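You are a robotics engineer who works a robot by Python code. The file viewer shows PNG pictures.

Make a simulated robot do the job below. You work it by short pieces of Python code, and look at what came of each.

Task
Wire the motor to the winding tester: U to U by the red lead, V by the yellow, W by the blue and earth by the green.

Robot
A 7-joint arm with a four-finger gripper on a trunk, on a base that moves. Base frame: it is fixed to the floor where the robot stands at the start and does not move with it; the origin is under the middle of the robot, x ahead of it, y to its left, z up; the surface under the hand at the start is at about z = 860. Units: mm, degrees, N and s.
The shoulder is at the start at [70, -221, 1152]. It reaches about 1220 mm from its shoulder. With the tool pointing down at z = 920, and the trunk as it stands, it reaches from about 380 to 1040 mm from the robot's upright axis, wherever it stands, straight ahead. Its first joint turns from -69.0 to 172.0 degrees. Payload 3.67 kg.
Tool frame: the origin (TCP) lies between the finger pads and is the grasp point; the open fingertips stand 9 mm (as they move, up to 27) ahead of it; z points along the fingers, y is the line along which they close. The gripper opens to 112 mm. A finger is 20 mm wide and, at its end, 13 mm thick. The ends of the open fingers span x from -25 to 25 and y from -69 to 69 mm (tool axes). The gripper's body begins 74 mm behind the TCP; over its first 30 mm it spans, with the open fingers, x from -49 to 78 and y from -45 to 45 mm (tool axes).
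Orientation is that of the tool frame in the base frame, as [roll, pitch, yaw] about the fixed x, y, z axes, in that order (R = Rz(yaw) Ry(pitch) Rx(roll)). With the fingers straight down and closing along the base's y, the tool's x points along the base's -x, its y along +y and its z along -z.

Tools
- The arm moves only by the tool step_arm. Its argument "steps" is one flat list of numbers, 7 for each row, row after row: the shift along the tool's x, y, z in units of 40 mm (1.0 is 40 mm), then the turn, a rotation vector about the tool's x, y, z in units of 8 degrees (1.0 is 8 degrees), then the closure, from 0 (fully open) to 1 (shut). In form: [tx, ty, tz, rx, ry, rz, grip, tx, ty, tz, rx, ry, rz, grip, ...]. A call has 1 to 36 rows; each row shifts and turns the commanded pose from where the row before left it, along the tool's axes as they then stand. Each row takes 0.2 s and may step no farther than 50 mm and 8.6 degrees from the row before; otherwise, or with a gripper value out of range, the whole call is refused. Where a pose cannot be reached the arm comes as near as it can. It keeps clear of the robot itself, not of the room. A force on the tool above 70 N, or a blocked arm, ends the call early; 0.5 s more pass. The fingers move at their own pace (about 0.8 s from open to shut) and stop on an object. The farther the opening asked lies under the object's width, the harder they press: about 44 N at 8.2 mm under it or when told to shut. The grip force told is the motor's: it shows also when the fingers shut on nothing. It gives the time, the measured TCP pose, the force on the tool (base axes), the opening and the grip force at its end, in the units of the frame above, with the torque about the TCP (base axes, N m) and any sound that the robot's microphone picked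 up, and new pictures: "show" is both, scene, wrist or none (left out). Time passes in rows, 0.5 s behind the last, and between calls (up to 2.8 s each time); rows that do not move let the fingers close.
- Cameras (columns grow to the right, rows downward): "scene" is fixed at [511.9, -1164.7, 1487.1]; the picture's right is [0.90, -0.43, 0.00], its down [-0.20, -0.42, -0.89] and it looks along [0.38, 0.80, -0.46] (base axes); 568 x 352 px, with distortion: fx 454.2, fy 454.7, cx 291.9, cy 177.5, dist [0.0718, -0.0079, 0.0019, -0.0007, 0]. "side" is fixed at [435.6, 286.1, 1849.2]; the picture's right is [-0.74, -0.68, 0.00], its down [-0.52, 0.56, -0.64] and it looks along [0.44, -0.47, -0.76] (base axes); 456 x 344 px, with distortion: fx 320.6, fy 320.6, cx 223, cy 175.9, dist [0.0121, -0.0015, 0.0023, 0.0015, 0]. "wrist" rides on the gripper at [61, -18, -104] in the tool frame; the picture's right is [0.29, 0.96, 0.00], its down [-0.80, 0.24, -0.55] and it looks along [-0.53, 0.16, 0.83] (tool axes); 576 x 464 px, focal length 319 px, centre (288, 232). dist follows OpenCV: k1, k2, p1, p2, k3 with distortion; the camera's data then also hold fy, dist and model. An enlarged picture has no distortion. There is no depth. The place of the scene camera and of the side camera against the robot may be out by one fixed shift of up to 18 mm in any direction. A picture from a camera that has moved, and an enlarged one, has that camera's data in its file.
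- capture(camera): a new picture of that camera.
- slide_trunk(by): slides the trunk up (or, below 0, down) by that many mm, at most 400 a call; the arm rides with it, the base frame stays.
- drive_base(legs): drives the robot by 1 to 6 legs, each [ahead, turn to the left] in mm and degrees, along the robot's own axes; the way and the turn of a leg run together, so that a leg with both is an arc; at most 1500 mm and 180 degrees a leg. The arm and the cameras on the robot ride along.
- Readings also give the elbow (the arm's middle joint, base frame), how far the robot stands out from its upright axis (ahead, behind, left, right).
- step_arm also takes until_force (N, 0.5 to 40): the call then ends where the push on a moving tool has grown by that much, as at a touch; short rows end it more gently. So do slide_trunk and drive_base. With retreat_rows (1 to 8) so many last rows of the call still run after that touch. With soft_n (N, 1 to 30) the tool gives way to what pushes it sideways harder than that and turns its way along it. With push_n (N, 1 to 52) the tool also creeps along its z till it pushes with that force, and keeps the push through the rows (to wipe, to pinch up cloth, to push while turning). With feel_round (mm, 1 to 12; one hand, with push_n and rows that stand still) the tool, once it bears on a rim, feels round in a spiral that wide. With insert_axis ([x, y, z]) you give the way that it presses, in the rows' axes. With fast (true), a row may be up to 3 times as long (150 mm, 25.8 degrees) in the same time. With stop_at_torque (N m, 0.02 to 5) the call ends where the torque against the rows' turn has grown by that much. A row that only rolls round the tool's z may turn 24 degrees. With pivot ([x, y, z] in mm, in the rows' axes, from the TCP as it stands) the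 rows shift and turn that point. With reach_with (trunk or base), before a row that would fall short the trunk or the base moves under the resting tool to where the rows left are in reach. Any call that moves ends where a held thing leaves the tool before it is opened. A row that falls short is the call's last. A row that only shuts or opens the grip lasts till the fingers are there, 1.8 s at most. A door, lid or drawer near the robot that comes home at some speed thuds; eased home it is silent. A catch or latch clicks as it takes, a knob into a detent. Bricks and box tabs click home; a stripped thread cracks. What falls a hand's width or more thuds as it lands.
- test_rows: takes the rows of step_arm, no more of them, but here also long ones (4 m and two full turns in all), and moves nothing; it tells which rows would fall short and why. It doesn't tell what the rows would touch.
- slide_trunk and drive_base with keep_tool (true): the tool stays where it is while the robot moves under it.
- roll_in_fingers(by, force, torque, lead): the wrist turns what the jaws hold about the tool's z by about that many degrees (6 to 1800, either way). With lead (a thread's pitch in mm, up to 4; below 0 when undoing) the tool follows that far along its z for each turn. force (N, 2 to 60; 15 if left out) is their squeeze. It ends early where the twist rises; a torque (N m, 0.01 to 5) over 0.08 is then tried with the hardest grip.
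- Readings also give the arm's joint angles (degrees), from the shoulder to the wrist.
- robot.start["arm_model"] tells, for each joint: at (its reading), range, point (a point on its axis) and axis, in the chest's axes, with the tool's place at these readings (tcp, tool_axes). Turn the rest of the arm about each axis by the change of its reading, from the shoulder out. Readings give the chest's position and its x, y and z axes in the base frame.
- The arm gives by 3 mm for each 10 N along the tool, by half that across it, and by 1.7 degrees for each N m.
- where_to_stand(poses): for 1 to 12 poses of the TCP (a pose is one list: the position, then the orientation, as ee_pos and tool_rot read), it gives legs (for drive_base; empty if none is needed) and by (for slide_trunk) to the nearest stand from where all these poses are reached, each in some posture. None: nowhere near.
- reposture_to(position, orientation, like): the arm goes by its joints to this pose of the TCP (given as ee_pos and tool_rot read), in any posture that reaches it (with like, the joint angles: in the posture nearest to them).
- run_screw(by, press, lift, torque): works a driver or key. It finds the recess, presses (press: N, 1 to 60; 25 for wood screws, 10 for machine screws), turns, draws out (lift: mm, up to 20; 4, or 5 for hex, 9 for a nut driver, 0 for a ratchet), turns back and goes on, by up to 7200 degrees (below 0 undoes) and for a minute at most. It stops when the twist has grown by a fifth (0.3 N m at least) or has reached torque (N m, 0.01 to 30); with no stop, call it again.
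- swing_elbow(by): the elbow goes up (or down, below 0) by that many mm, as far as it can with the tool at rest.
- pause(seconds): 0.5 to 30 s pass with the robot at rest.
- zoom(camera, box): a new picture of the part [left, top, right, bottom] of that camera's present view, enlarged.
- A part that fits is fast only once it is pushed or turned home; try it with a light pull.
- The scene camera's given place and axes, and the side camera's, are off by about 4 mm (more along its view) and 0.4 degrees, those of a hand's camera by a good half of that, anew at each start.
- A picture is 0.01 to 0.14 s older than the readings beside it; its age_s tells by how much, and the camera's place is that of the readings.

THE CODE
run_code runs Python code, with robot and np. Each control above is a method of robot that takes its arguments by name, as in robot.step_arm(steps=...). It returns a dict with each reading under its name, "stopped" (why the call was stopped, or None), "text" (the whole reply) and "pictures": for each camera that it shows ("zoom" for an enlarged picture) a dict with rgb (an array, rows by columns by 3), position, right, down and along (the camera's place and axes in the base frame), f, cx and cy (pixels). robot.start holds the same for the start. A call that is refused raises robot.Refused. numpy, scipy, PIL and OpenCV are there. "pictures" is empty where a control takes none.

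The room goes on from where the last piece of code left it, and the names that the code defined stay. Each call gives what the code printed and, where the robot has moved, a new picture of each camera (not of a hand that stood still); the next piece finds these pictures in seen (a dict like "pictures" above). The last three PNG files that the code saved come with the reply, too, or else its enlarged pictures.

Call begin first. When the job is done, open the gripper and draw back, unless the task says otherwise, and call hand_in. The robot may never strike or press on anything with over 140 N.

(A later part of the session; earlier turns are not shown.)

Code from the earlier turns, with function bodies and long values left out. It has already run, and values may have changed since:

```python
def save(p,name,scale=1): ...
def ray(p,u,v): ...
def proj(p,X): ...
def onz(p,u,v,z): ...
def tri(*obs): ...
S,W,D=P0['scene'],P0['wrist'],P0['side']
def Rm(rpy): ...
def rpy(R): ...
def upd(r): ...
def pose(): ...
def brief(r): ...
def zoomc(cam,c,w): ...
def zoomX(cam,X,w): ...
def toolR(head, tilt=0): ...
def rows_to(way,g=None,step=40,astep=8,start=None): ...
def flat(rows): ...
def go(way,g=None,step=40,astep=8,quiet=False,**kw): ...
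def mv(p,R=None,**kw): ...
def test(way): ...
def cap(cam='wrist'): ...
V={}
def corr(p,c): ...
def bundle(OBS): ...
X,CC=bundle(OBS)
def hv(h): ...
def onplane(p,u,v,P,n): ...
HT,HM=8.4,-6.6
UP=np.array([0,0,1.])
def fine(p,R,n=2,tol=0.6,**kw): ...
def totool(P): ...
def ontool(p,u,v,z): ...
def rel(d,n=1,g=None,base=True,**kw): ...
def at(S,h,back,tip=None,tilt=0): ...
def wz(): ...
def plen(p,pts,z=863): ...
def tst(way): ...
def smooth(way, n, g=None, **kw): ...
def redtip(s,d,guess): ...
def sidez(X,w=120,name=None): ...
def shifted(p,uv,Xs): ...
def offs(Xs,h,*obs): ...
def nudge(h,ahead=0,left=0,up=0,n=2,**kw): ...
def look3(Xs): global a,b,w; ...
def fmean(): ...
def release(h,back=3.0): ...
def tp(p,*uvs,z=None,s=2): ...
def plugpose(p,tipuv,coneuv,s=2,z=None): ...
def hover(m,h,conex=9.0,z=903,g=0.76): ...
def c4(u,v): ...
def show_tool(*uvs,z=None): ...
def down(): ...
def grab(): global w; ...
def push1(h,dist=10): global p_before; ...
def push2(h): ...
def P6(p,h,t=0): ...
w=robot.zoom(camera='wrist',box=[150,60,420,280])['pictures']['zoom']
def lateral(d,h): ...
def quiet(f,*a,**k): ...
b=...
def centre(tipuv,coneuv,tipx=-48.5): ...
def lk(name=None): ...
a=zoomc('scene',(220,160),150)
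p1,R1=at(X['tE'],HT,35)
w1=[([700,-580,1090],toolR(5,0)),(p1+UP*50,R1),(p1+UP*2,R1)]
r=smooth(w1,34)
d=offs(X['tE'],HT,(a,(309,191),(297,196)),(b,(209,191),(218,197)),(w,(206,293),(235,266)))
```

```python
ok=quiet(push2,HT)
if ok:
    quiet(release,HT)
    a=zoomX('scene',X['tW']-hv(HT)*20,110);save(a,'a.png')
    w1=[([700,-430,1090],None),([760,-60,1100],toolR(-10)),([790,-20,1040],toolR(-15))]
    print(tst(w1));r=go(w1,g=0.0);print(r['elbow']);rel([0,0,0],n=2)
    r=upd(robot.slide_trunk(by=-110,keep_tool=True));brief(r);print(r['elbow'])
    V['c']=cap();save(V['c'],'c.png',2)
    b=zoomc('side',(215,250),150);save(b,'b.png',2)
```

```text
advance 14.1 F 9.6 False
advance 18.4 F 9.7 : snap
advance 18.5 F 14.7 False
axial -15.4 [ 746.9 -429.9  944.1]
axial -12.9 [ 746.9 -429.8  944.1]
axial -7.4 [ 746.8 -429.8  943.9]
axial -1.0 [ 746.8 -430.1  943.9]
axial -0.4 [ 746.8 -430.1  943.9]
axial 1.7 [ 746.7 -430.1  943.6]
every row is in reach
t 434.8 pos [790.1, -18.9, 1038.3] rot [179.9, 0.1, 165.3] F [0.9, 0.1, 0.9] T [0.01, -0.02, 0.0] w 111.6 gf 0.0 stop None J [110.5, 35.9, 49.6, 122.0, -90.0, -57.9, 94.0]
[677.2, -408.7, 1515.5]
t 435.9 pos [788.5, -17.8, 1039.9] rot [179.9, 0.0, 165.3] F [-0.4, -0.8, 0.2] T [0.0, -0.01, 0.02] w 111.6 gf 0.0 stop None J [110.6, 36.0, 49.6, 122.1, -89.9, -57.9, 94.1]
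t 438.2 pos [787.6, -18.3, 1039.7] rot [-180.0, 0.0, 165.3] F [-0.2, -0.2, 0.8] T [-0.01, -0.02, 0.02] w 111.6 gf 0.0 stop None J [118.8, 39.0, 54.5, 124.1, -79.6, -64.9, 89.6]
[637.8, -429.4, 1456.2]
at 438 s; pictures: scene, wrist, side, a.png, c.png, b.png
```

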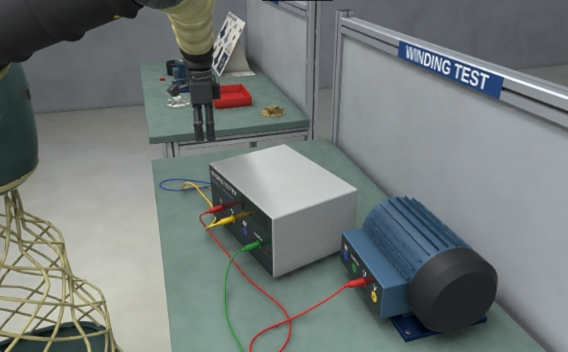

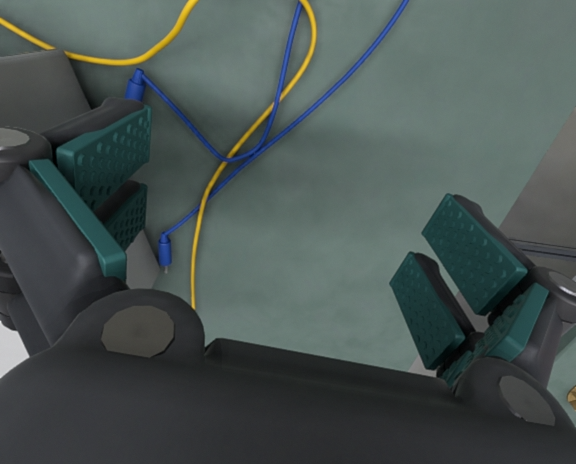

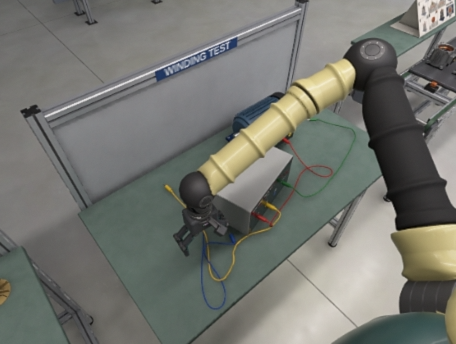

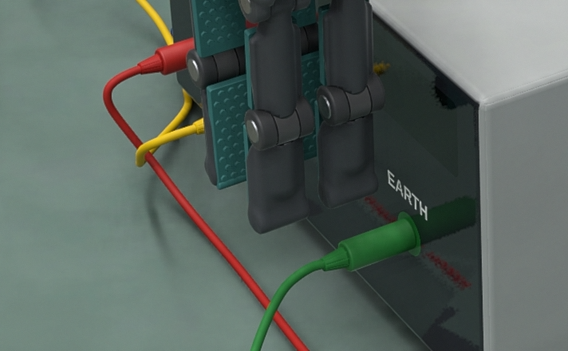

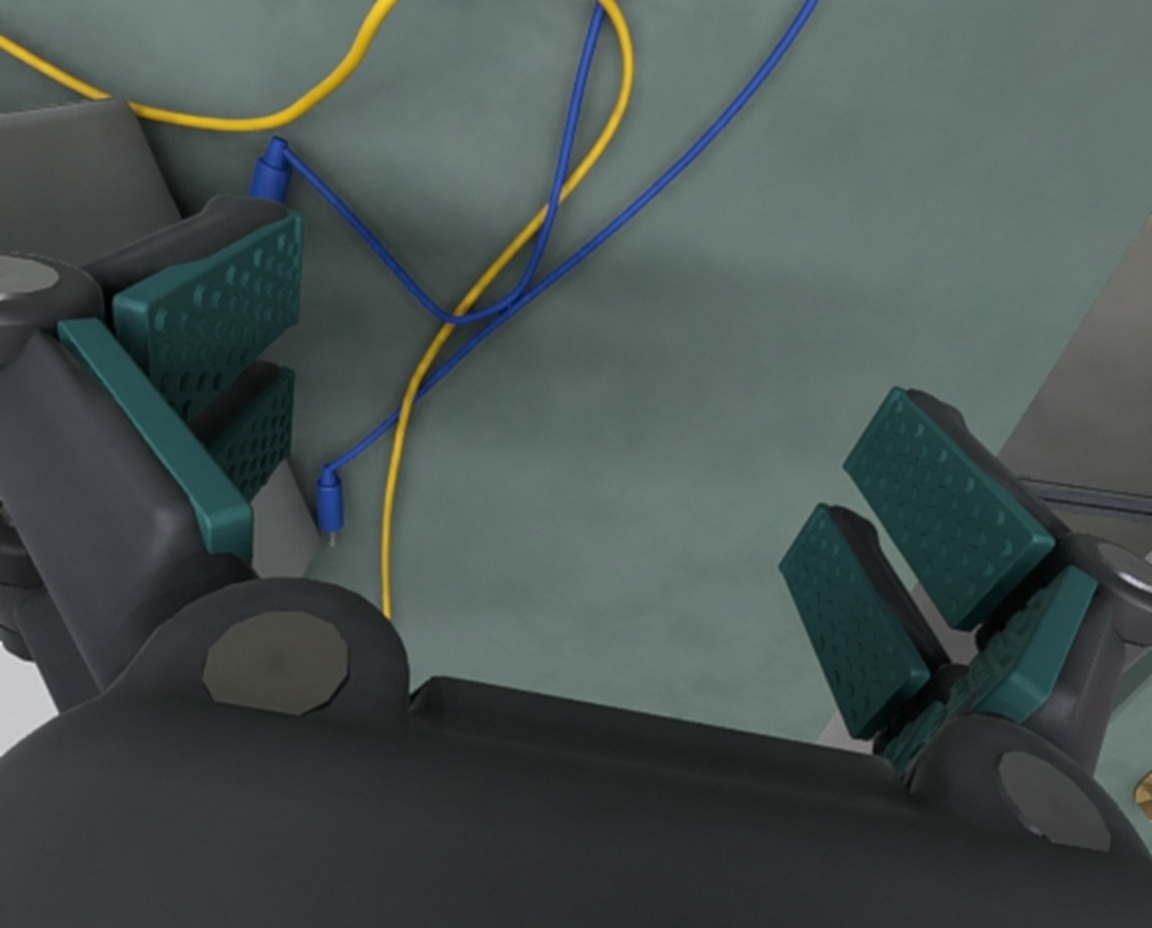

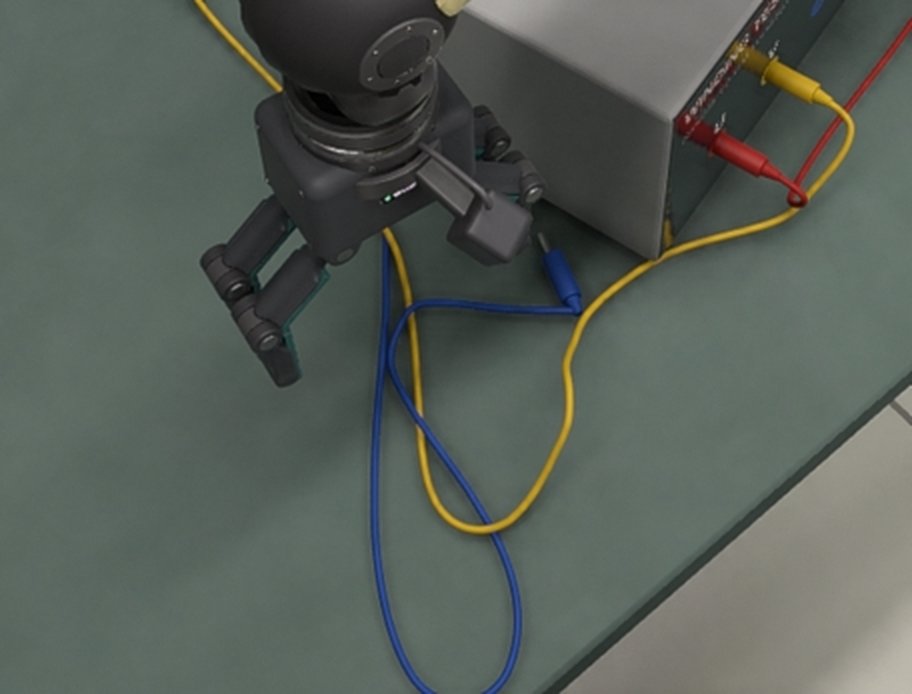

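```python
print(onz(seen['side'],168,187,866))
plugpose(V['c'],(333,546),(328,467))
print(tp(V['c'],(280,141),(270,185),(520,300),(455,320),z=864))
w1=[([1040,-50,1000],toolR(-15)),([1060,-70,960],toolR(-15))]
print(tst(w1));r=go(w1,g=0.55);rel([0,0,0],n=2);print(r['elbow'])
V['a']=cap();save(V['a'],'a.png',2)
```

```text
[1116.1 -136.1  866. ]
mid [ 939.8 -148.6  868. ] len 54.6 head -7.4
[array([ 760.8, -137.7,  864. ]), array([ 777.2, -145.3,  864. ]), array([821.8, -44.5, 864. ]), array([832.1, -74.3, 864. ])]
every row is in reach
t 440.4 pos [1059.3, -69.9, 958.2] rot [-179.9, -0.2, 164.9] F [-0.1, -0.2, -0.2] T [-0.01, -0.03, 0.01] w 50.3 gf 0.0 stop None J [104.2, 29.0, 55.9, 81.8, -72.3, -66.0, 59.5]
t 440.8 pos [1059.0, -70.1, 958.3] rot [-179.9, -0.1, 164.9] F [0.2, 0.5, 0.0] T [0.02, -0.02, 0.0] w 50.3 gf 0.1 stop None J [104.3, 29.1, 55.9, 81.9, -72.4, -65.9, 59.6]
[720.8, -352.5, 1366.4]
at 441 s; pictures: scene, wrist, side, a.png
```

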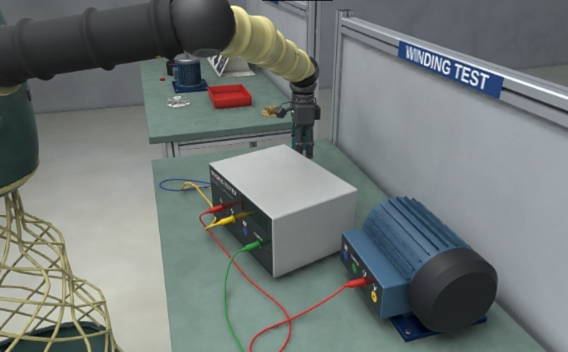

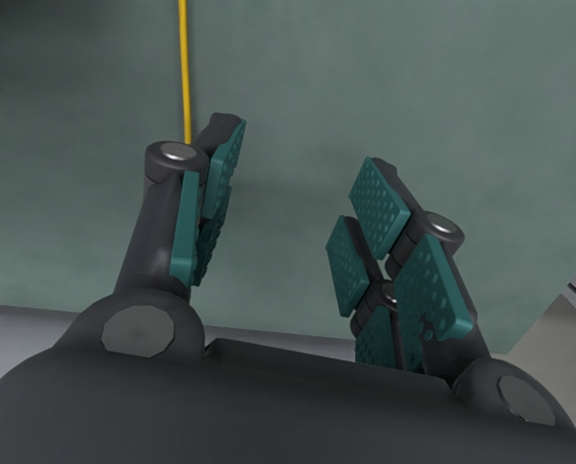

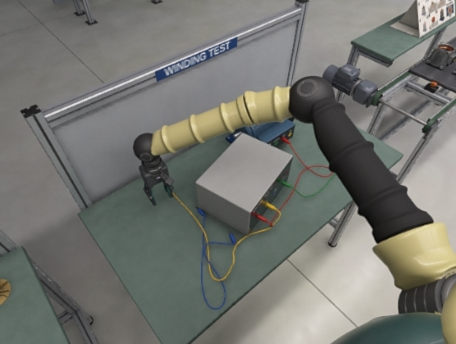

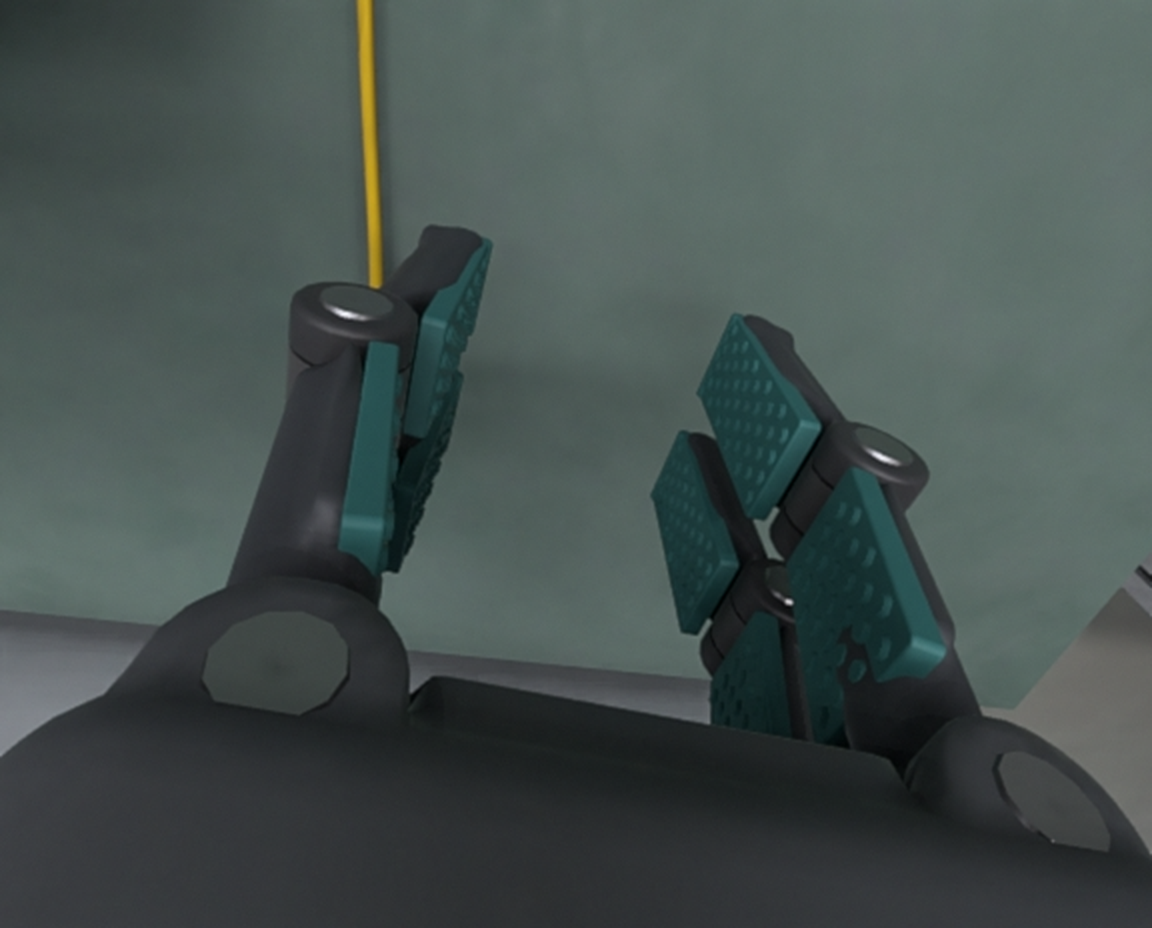

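```python
go([([1060,-70,1060],None),([1040,-110,1080],toolR(-15))],g=0.2);rel([0,0,0],n=2)
V['a']=cap();save(V['a'],'a.png',2)
print(onz(D,196,183,1017),onz(S,283,144,1017))
```

```text
t 442.3 pos [1040.3, -111.4, 1081.4] rot [179.9, -0.1, 164.8] F [0.3, 0.1, -0.4] T [0.04, -0.01, -0.02] w 89.9 gf 0.2 stop None J [112.6, 35.2, 58.2, 86.9, -69.9, -73.7, 58.0]
t 442.7 pos [1040.3, -111.7, 1081.2] rot [-180.0, -0.1, 164.7] F [0.2, -1.0, 0.4] T [0.0, 0.01, 0.0] w 89.9 gf 0.0 stop None J [112.6, 35.1, 58.2, 86.8, -69.9, -73.8, 58.0]
[ 955.7 -145.6 1017. ] [ 958.9 -172.5 1017. ]
at 443 s; pictures: scene, wrist, side, a.png
```

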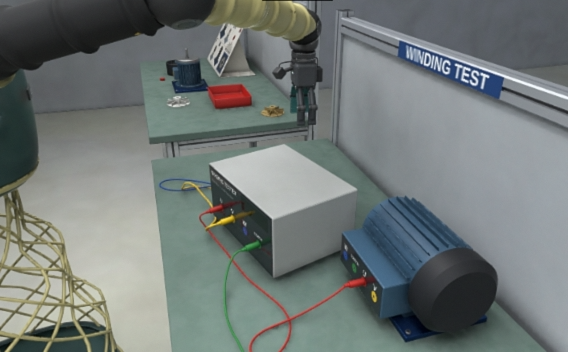

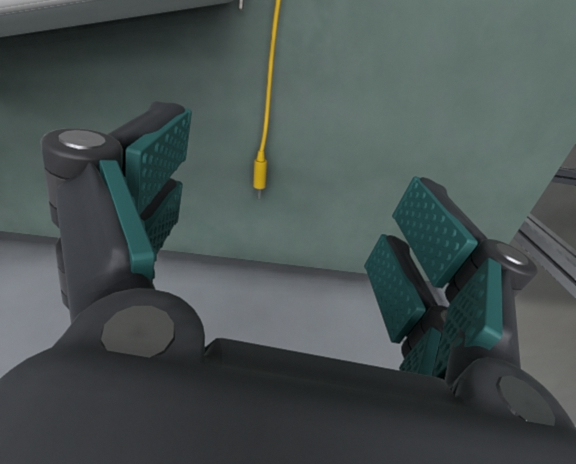

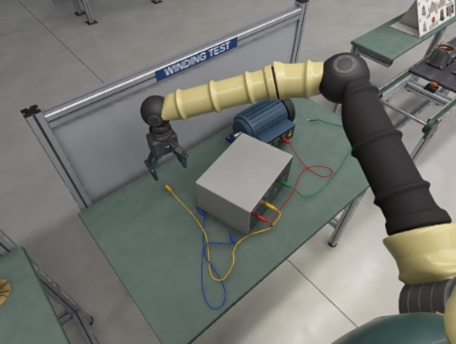

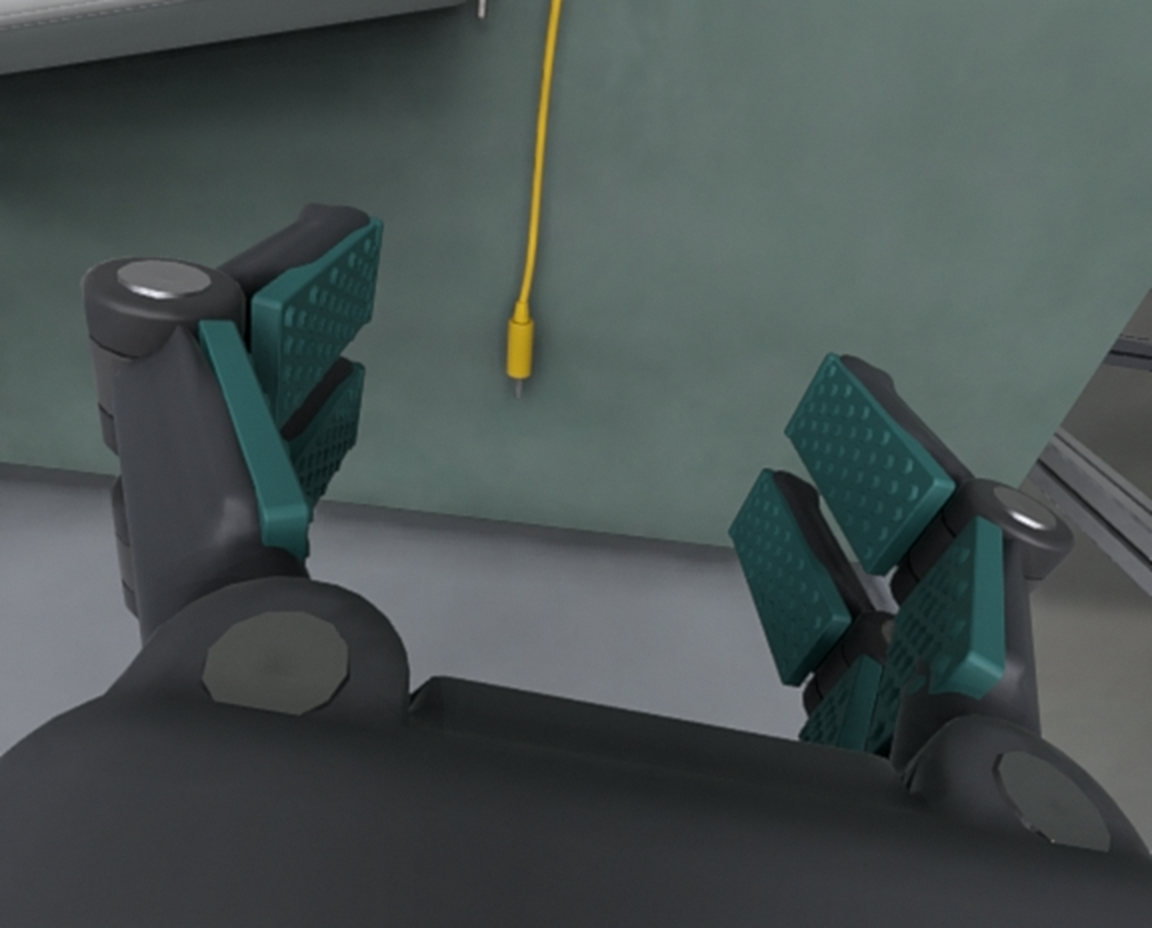

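```python
m,h=plugpose(V['a'],(519,396),(523,300))
pg=m+hv(h)*(8-27.5)
r=go([([pg[0],pg[1],1040],toolR(h)),([pg[0],pg[1],930],None)],g=0.7);print(r['elbow'])
quiet(hover,m,h,conex=6.5)
```

```text
mid [1115.2 -141.9  868. ] len 55.0 head -3.6
t 444.3 pos [1098.2, -140.1, 929.5] rot [-179.9, 0.1, 176.5] F [-0.4, 1.3, -0.2] T [-0.03, 0.0, -0.02] w 33.8 gf 0.1 stop None J [100.2, 31.2, 57.0, 74.0, -72.9, -66.4, 39.3]
[716.9, -373.1, 1329.8]
at 446 s; pictures: scene, wrist, side, a.png
```

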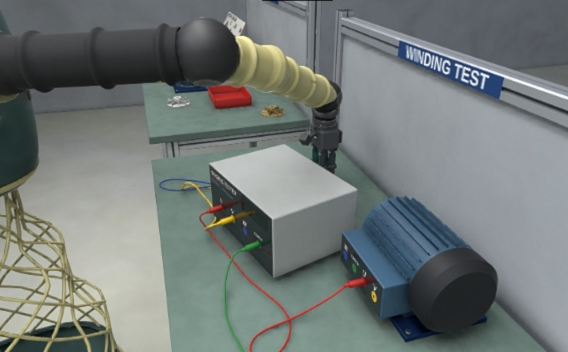

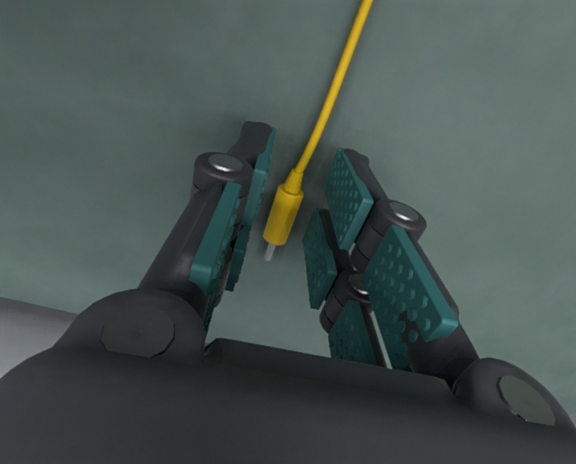

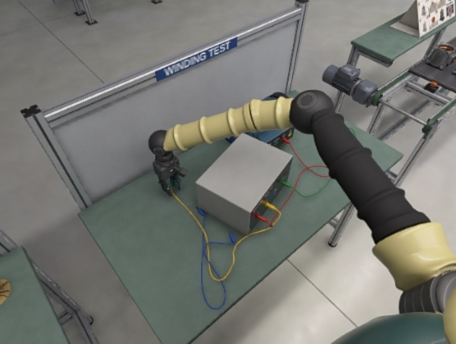

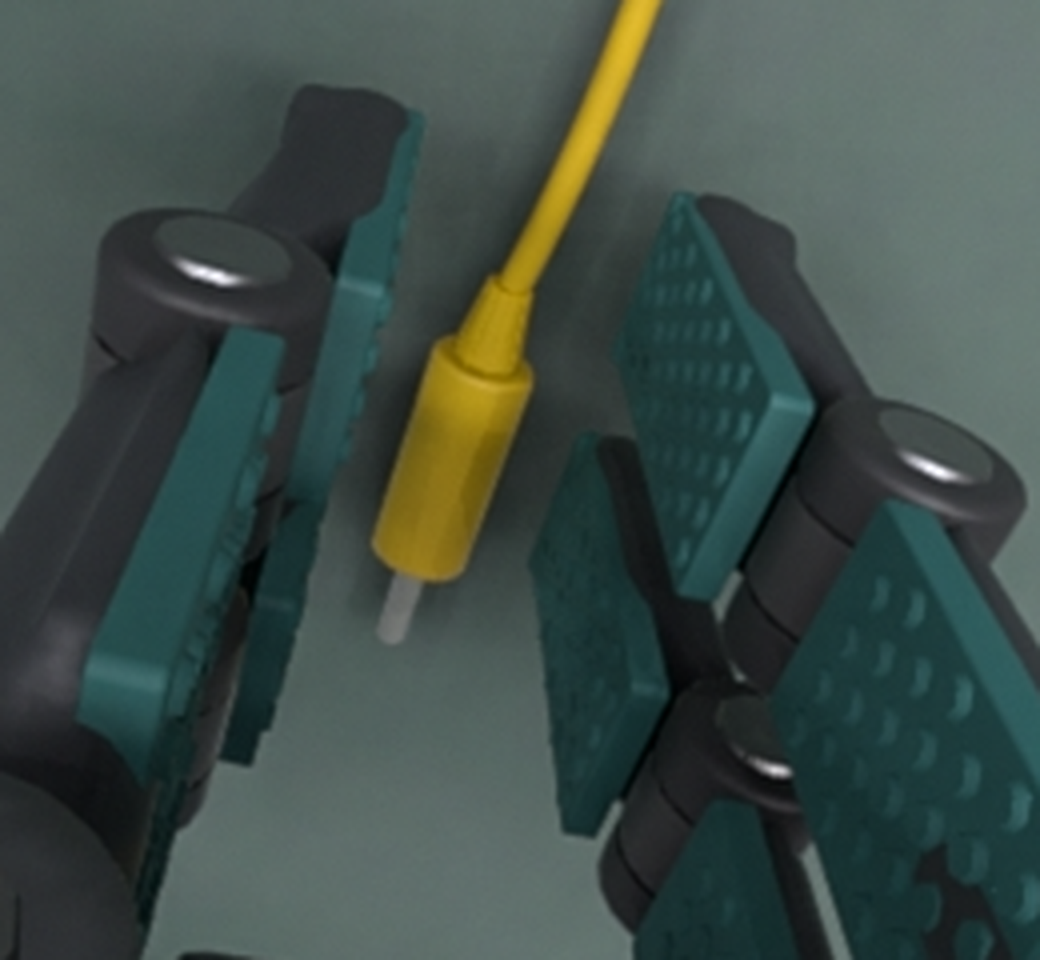

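```python
centre((392,636),(515,286),tipx=-49);quiet(down);r=grab()
smooth([([1090,-40,930],toolR(5)),([1040,130,950],toolR(15))],18);b1=zoomc('side',(205,255),160)
smooth([([920,160,1120],toolR(15))],14);b2=zoomc('side',(205,255),160)
```

```text
tip [-48.5  -0.2  35.1] cone [ 6.1  0.4 35. ] skew -0.641991598409119
t 446.2 pos [1093.0, -140.0, 904.5] rot [-179.8, 0.2, 176.4] F [-0.9, -0.3, 0.2] T [0.0, 0.04, -0.04] w 26.5 gf 0.1 stop None J [98.3, 31.3, 57.1, 74.2, -74.3, -65.0, 40.0]
t 448.9 pos [1093.0, -138.9, 886.5] rot [-180.0, 0.0, 176.5] F [0.1, -0.3, 1.6] T [0.01, 0.05, 0.04] w 26.5 gf 0.2 stop stopped in row 7: the force on the tool changed by as much as was asked; the commanded pose now lies on the row's line, as far along as the tool got J [97.5, 30.9, 56.4, 73.6, -74.2, -63.8, 39.8]
t 450.0 pos [1091.5, -139.8, 888.8] rot [-180.0, 0.1, 176.4] F [0.1, -0.5, 0.1] T [0.0, 0.0, 0.03] w 12.9 gf 43.5 stop None J [97.6, 30.9, 56.3, 73.8, -74.2, -63.7, 40.0]
t 451.2 pos [1091.4, -140.7, 923.7] rot [180.0, 0.1, 176.5] F [0.2, -0.2, -0.4] T [0.04, -0.02, -0.02] w 12.9 gf 43.8 stop None J [100.5, 31.4, 55.9, 75.1, -72.7, -65.4, 39.8]
t 455.0 pos [1042.0, 131.4, 948.8] rot [179.8, -0.1, -164.7] F [0.5, -0.2, -0.5] T [-0.02, 0.03, 0.0] w 12.9 gf 43.6 stop None J [100.7, 14.0, 60.8, 77.9, -72.8, -66.8, 41.6]
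t 458.3 pos [918.6, 160.3, 1120.0] rot [-179.9, -0.1, -165.3] F [-0.2, 0.3, 0.3] T [0.02, 0.0, 0.01] w 12.9 gf 44.2 stop None J [115.1, 18.3, 65.8, 97.1, -67.3, -72.9, 54.6]
at 458 s; pictures: scene, wrist, side, 483_zoom.png, 485_zoom.png, 487_zoom.png
```

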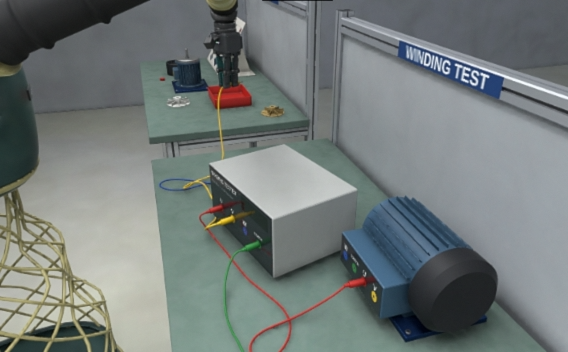

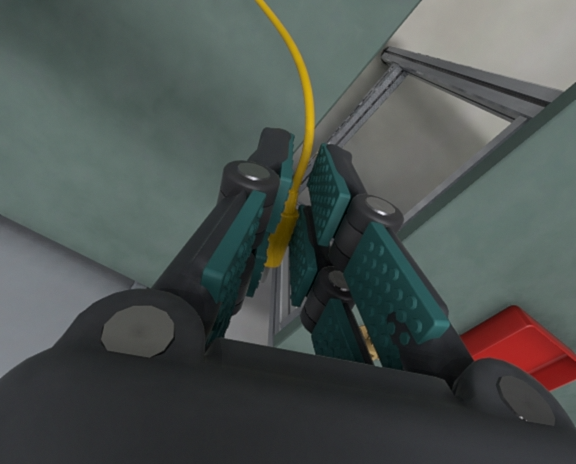

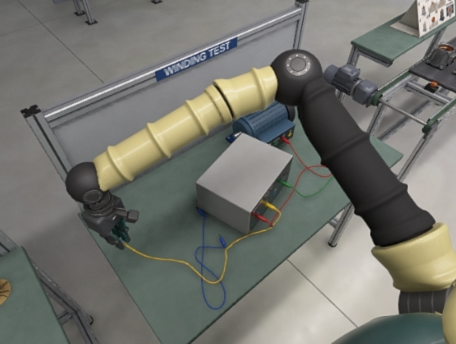

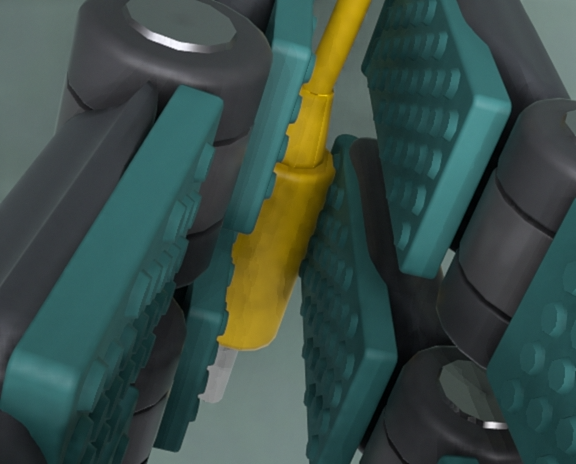

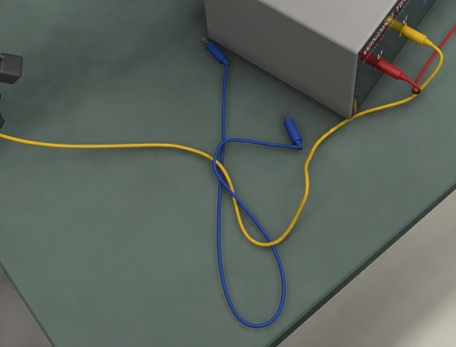

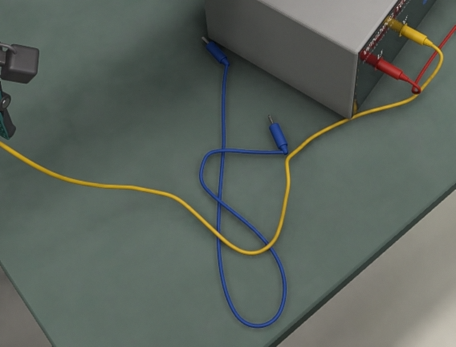

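```python
w1=[([820,70,1360],toolR(5)),([720,-170,1480],toolR(-5))]
w2=[([680,-420,1460],toolR(-10)),([660,-580,1300],toolR(-20))]
print(tst(w1+w2))
smooth(w1,30);b1=zoomc('side',(245,215),200);a=zoomc('scene',(230,200),200)
```

```text
would fall short: row 9, 10, 11 (row 9: joint 1, 6 at its end (1 is at the shoulder); short by 30.0 mm and 1.0 degrees; another po
t 464.5 pos [720.8, -171.6, 1478.5] rot [179.9, 0.0, 175.2] F [-0.2, -0.5, -0.5] T [0.01, 0.0, 0.0] w 12.9 gf 44.0 stop None J [147.0, 55.2, 72.4, 111.0, -49.3, -106.6, 60.7]
at 465 s; pictures: scene, wrist, side, 491_zoom.png, 492_zoom.png
```

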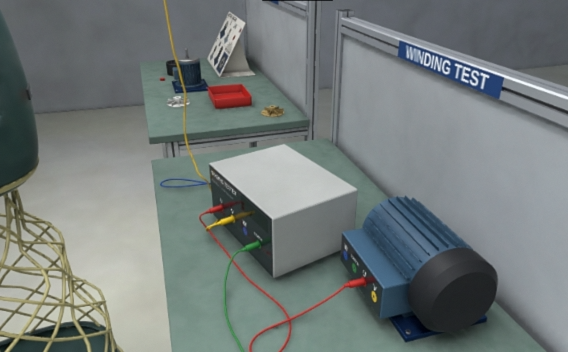

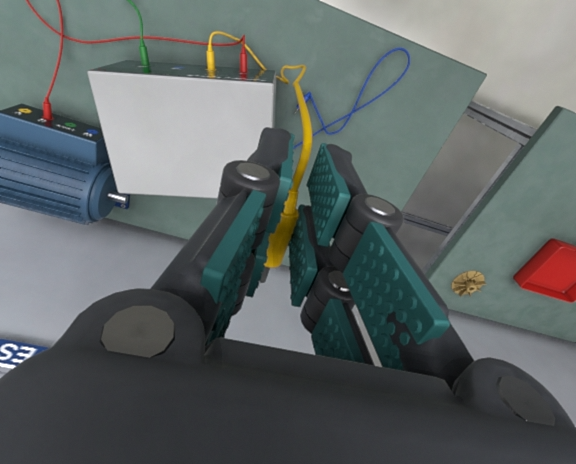

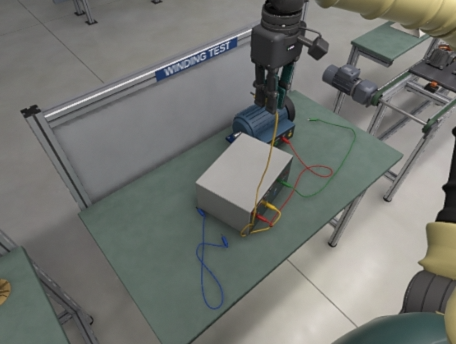

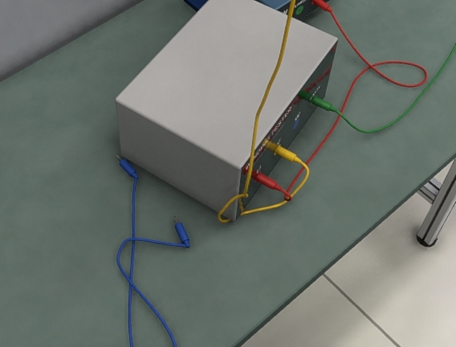

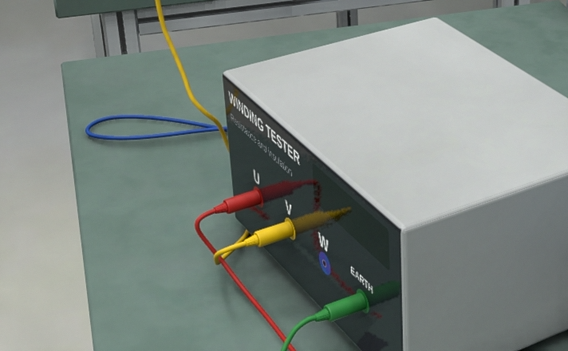

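```python
for w2 in ([([680,-420,1440],toolR(-15,15)),([650,-700,1330],toolR(-30,15)),([640,-830,1200],toolR(-35,10))],
           [([700,-420,1400],toolR(-15,25)),([650,-700,1300],toolR(-30,20)),([640,-830,1200],toolR(-35,10))],
           [([720,-420,1350],toolR(-15,10)),([680,-700,1250],toolR(-30,10)),([660,-830,1150],toolR(-35,5))]):
    t=tst(w2);print(t)
    if t.startswith('every'):break
if t.startswith('every'):
    smooth(w2[:2],26);a0=zoomc('scene',(230,220),200)
```

```text
would fall short: row 4, 5, 6, 7, 8 (row 4: joint 1, 6 at its end (1 is at the shoulder); short by 64.0 mm and 3.0 degrees; anothe
every row is in reach
t 470.2 pos [646.5, -703.8, 1301.4] rot [179.9, 20.2, 150.2] F [0.9, 0.0, -0.3] T [-0.04, 0.01, 0.04] w 12.9 gf 43.4 stop None J [142.6, 102.1, 77.9, 107.3, -102.0, -113.5, 28.3]
at 471 s; pictures: scene, wrist, side, 497_zoom.png
```

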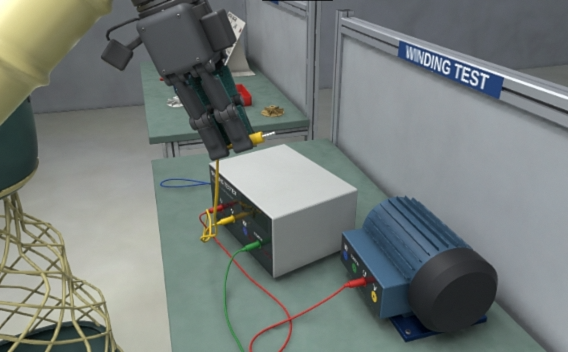

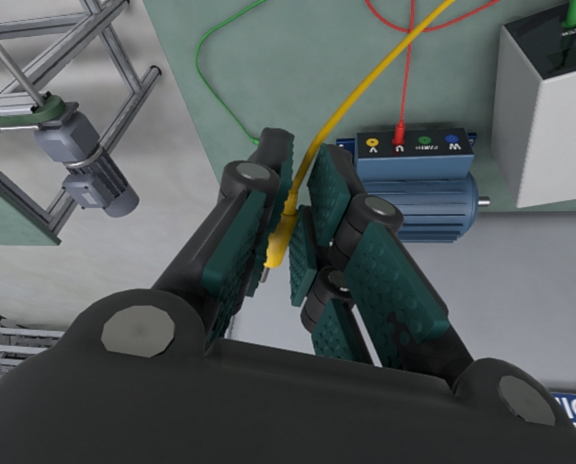

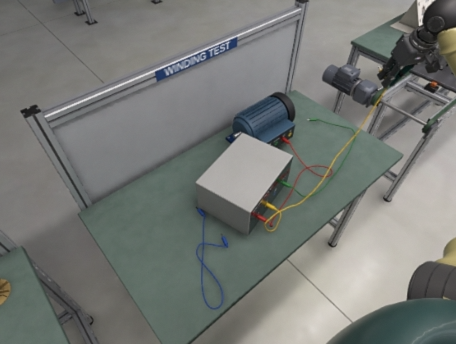

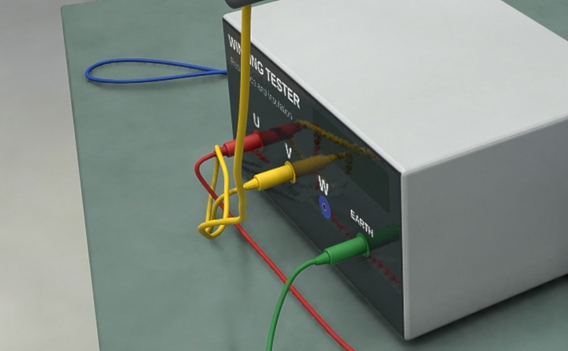

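```python
a=zoomc('scene',(213,222),70);save(a,'a.png',1.6)
b=zoomc('side',(272,215),56);save(b,'b.png',1.8)
```

```text
at 471 s; pictures: a.png, b.png
```

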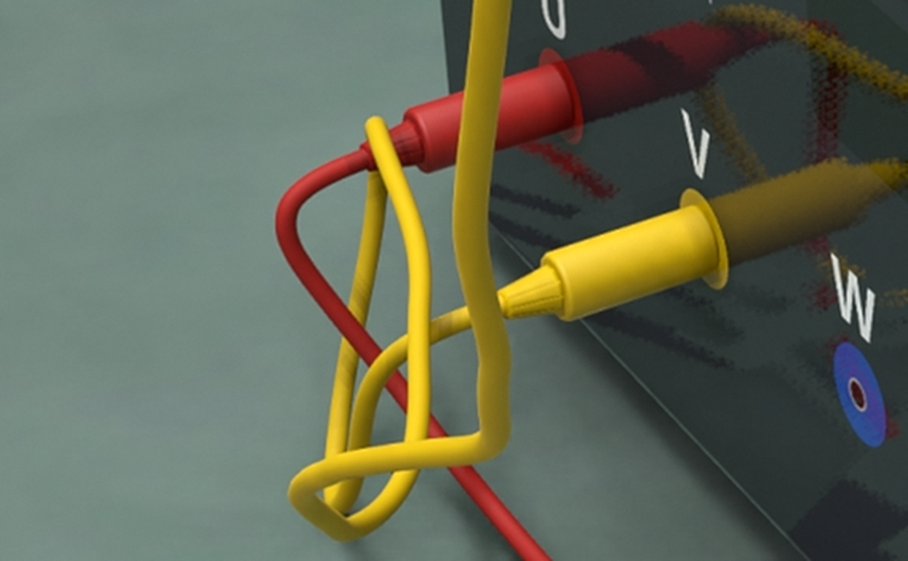

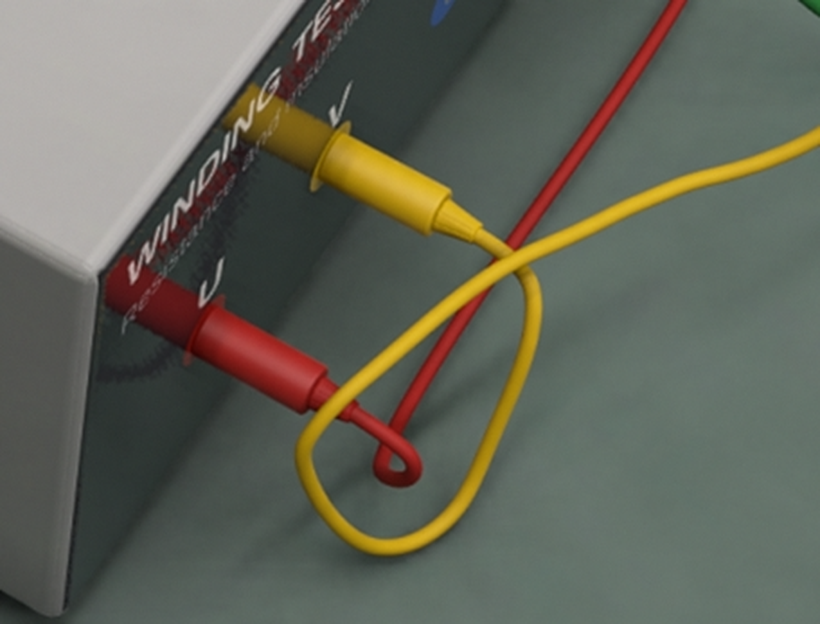

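```python
r=upd(robot.slide_trunk(by=115,until_force=3));brief(r)
a=zoomc('scene',(213,212),90);save(a,'a.png',1.2)
b=zoomc('side',(275,210),66);save(b,'b.png',1.4)
```

```text
t 478.4 pos [648.8, -701.1, 1417.3] rot [-180.0, 20.4, 149.7] F [-0.8, 0.1, -0.8] T [0.0, 0.01, 0.0] w 12.9 gf 43.8 stop None J [141.2, 101.8, 79.0, 107.3, -101.6, -113.4, 29.1]
at 478 s; pictures: scene, wrist, side, a.png, b.png
```

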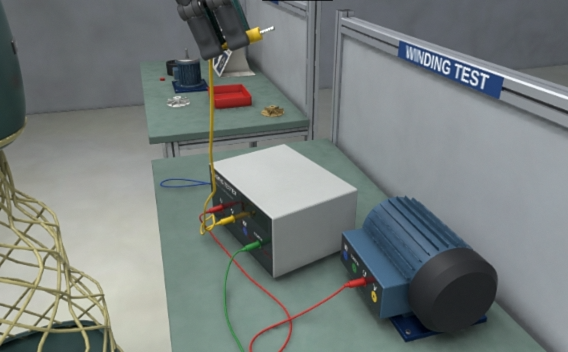

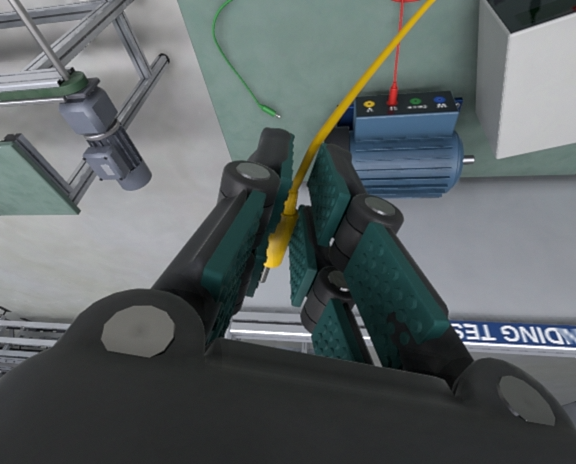

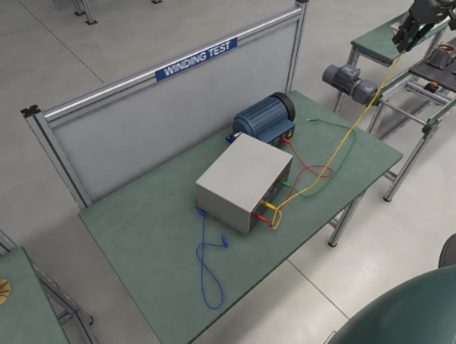

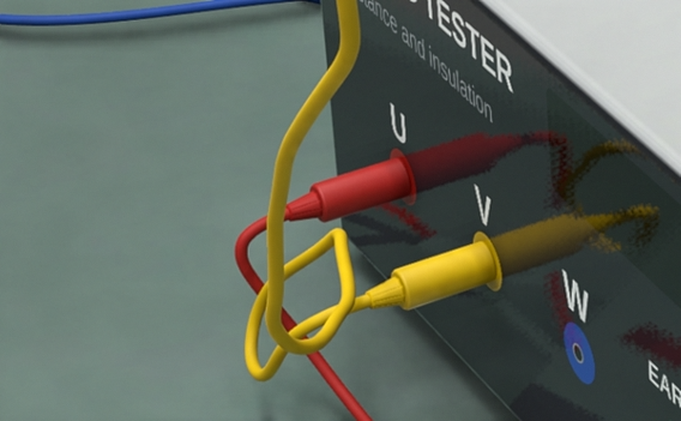

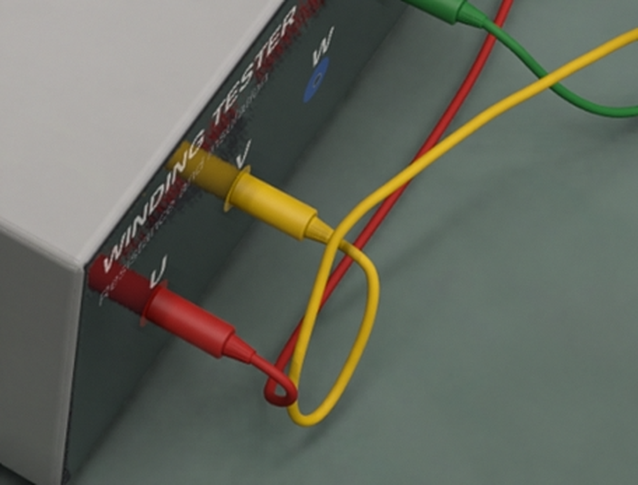

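```python
TIP=np.array([-51,0,22.0])
p1,R1=at(X['mV'],HM,35)
w1=[([650,-830,1230],toolR(-30,12)),([680,-800,1080],toolR(-15,3)),([770,-670,1000],toolR(HM)),(p1+UP*3,R1)]
print(tst(w1));r=smooth(w1,36);print(r['elbow'])
rel([0,0,0],n=3)
quiet(fine,*at(X['mV'],HM,10),n=1)
rel([0,0,0],n=2)
look3(X['mV'])
```

```text
every row is in reach
t 486.6 pos [825.9, -649.2, 945.9] rot [179.7, -0.2, 173.7] F [-0.6, -1.1, -0.2] T [-0.01, 0.05, 0.0] w 12.9 gf 44.0 stop None J [113.3, 74.1, 33.7, 83.7, -78.8, -57.6, 8.6]
[417.3, -617.8, 1425.0]
t 487.8 pos [826.0, -648.9, 945.7] rot [179.7, -0.1, 173.7] F [-0.4, 0.7, -0.4] T [-0.02, -0.02, 0.01] w 12.9 gf 43.7 stop None J [113.5, 74.1, 33.6, 83.9, -78.9, -57.7, 8.8]

t 491.6 pos [854.4, -656.1, 945.1] rot [-179.8, -0.1, 173.3] F [0.6, -0.9, 0.5] T [-0.01, 0.01, 0.02] w 12.9 gf 43.5 stop None J [110.9, 70.2, 34.0, 79.3, -75.1, -56.4, 7.1]
at 492 s; pictures: scene, wrist, side, 511_zoom.png, 512_zoom.png, 513_zoom.png
```

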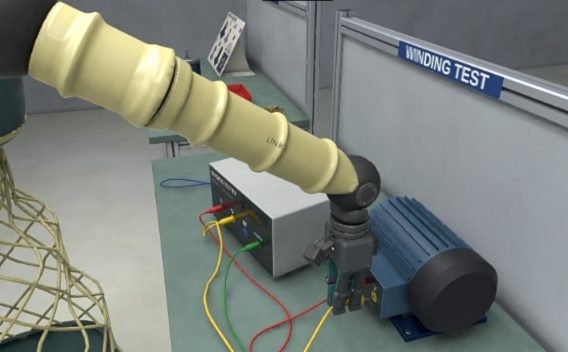

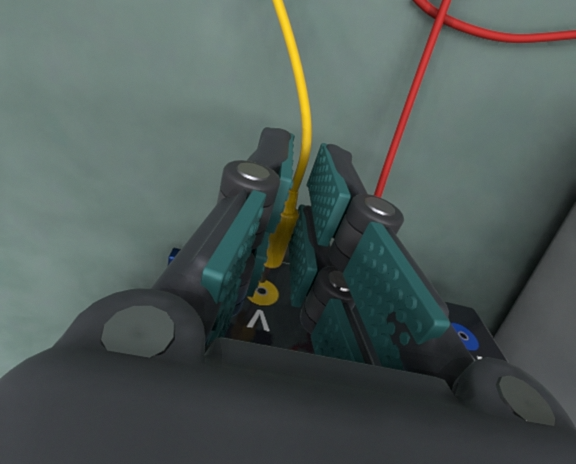

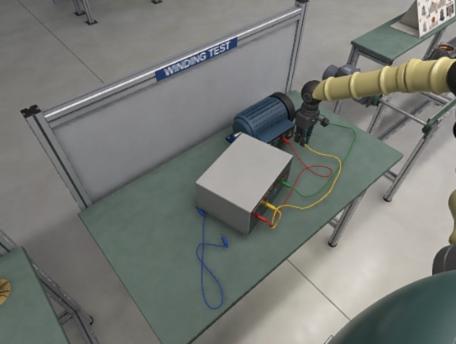

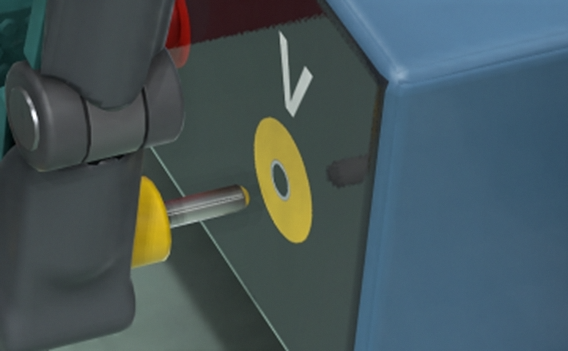

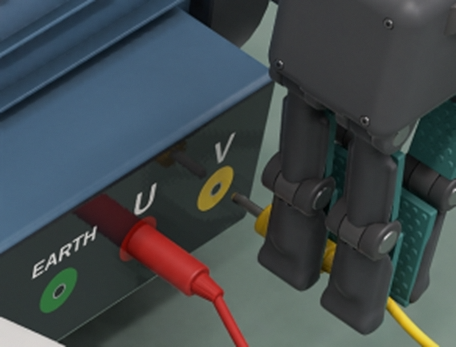

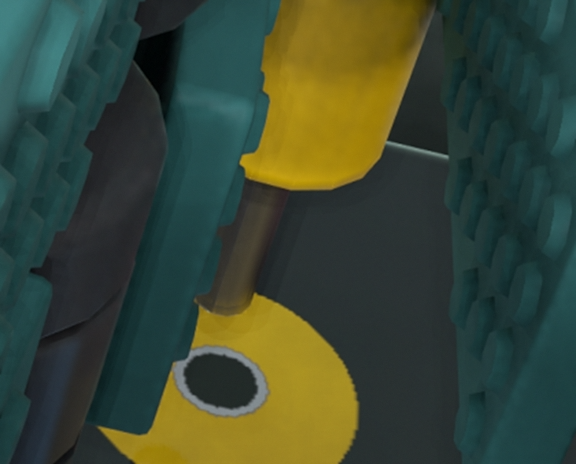

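```python
d=offs(X['mV'],HM,(a,(280,180),(244,196)),(b,(216,188),(235,197)),(w,(221,381),(226,300)))
rel(d-hv(HM)*3,n=3);rel([0,0,0],n=2)
look3(X['mV'])
```

```text
ahead,left,up: [ 7.4  1.6 -0.2] res [0.4 0.5 0.2] tip in tool [-53.1   0.   24. ]
t 492.6 pos [858.3, -654.7, 942.6] rot [-179.8, -0.1, 173.3] F [-0.8, 0.2, -0.6] T [-0.02, -0.02, 0.0] w 12.9 gf 43.5 stop None J [108.9, 70.0, 36.3, 78.6, -75.5, -56.8, 7.3]
t 493.1 pos [858.3, -654.6, 942.6] rot [-179.8, -0.1, 173.3] F [0.9, -1.0, -0.4] T [-0.01, -0.02, 0.03] w 12.9 gf 44.2 stop None J [108.8, 70.0, 36.3, 78.5, -75.4, -56.8, 7.1]
at 493 s; pictures: scene, wrist, side, 517_zoom.png, 518_zoom.png, 519_zoom.png
```

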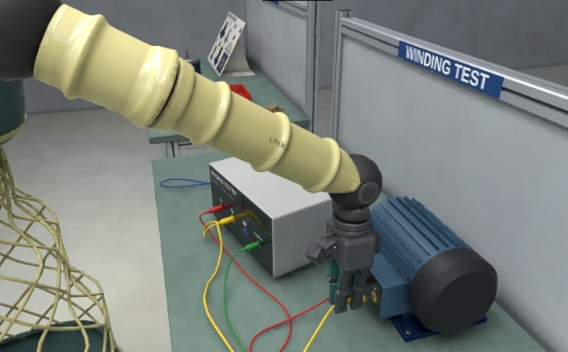

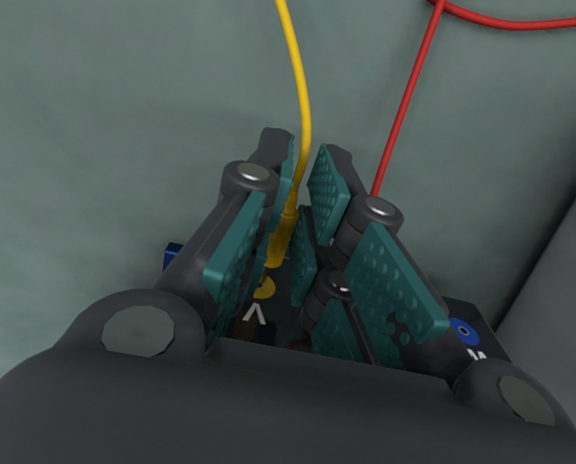

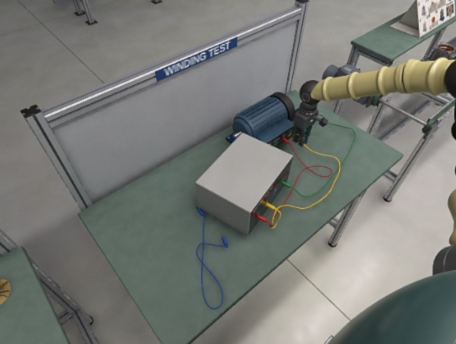

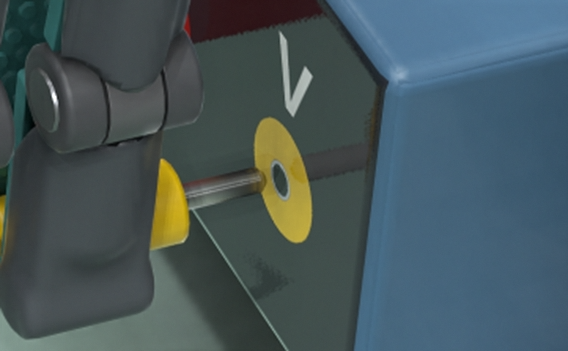

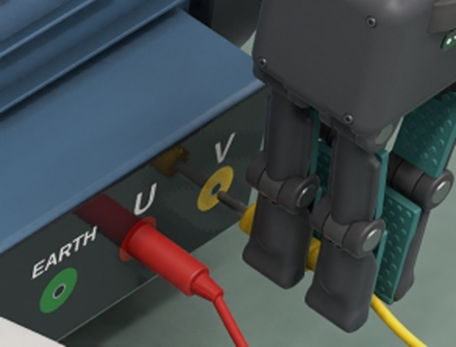

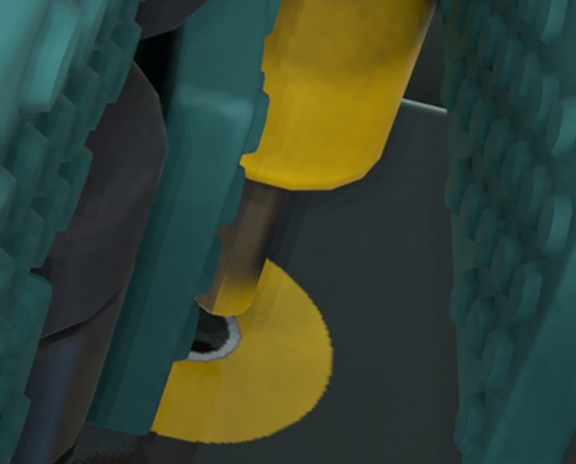

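```python
d=offs(X['mV'],HM,(a,(280,180),(260,179)),(b,(216,188),(221,196)),(w,(194,328),(226,300)))
quiet(lateral,d,HM)
push1(HM,10)
look3(X['mV'])
```

```text
ahead,left,up: [ 3.1 -1.3  0.2] res [0.4 0.7 0.3] tip in tool [-53.7   1.   22. ]

t 495.9 pos [867.3, -654.2, 944.2] rot [-179.8, -0.2, 173.2] F [-3.4, 0.5, -0.6] T [0.03, 0.08, 0.04] w 12.9 gf 43.3 stop None J [107.9, 68.8, 36.5, 76.8, -73.9, -56.7, 6.1]
advance 7.7786825579474 False
at 496 s; pictures: scene, wrist, side, 524_zoom.png, 525_zoom.png, 526_zoom.png
```

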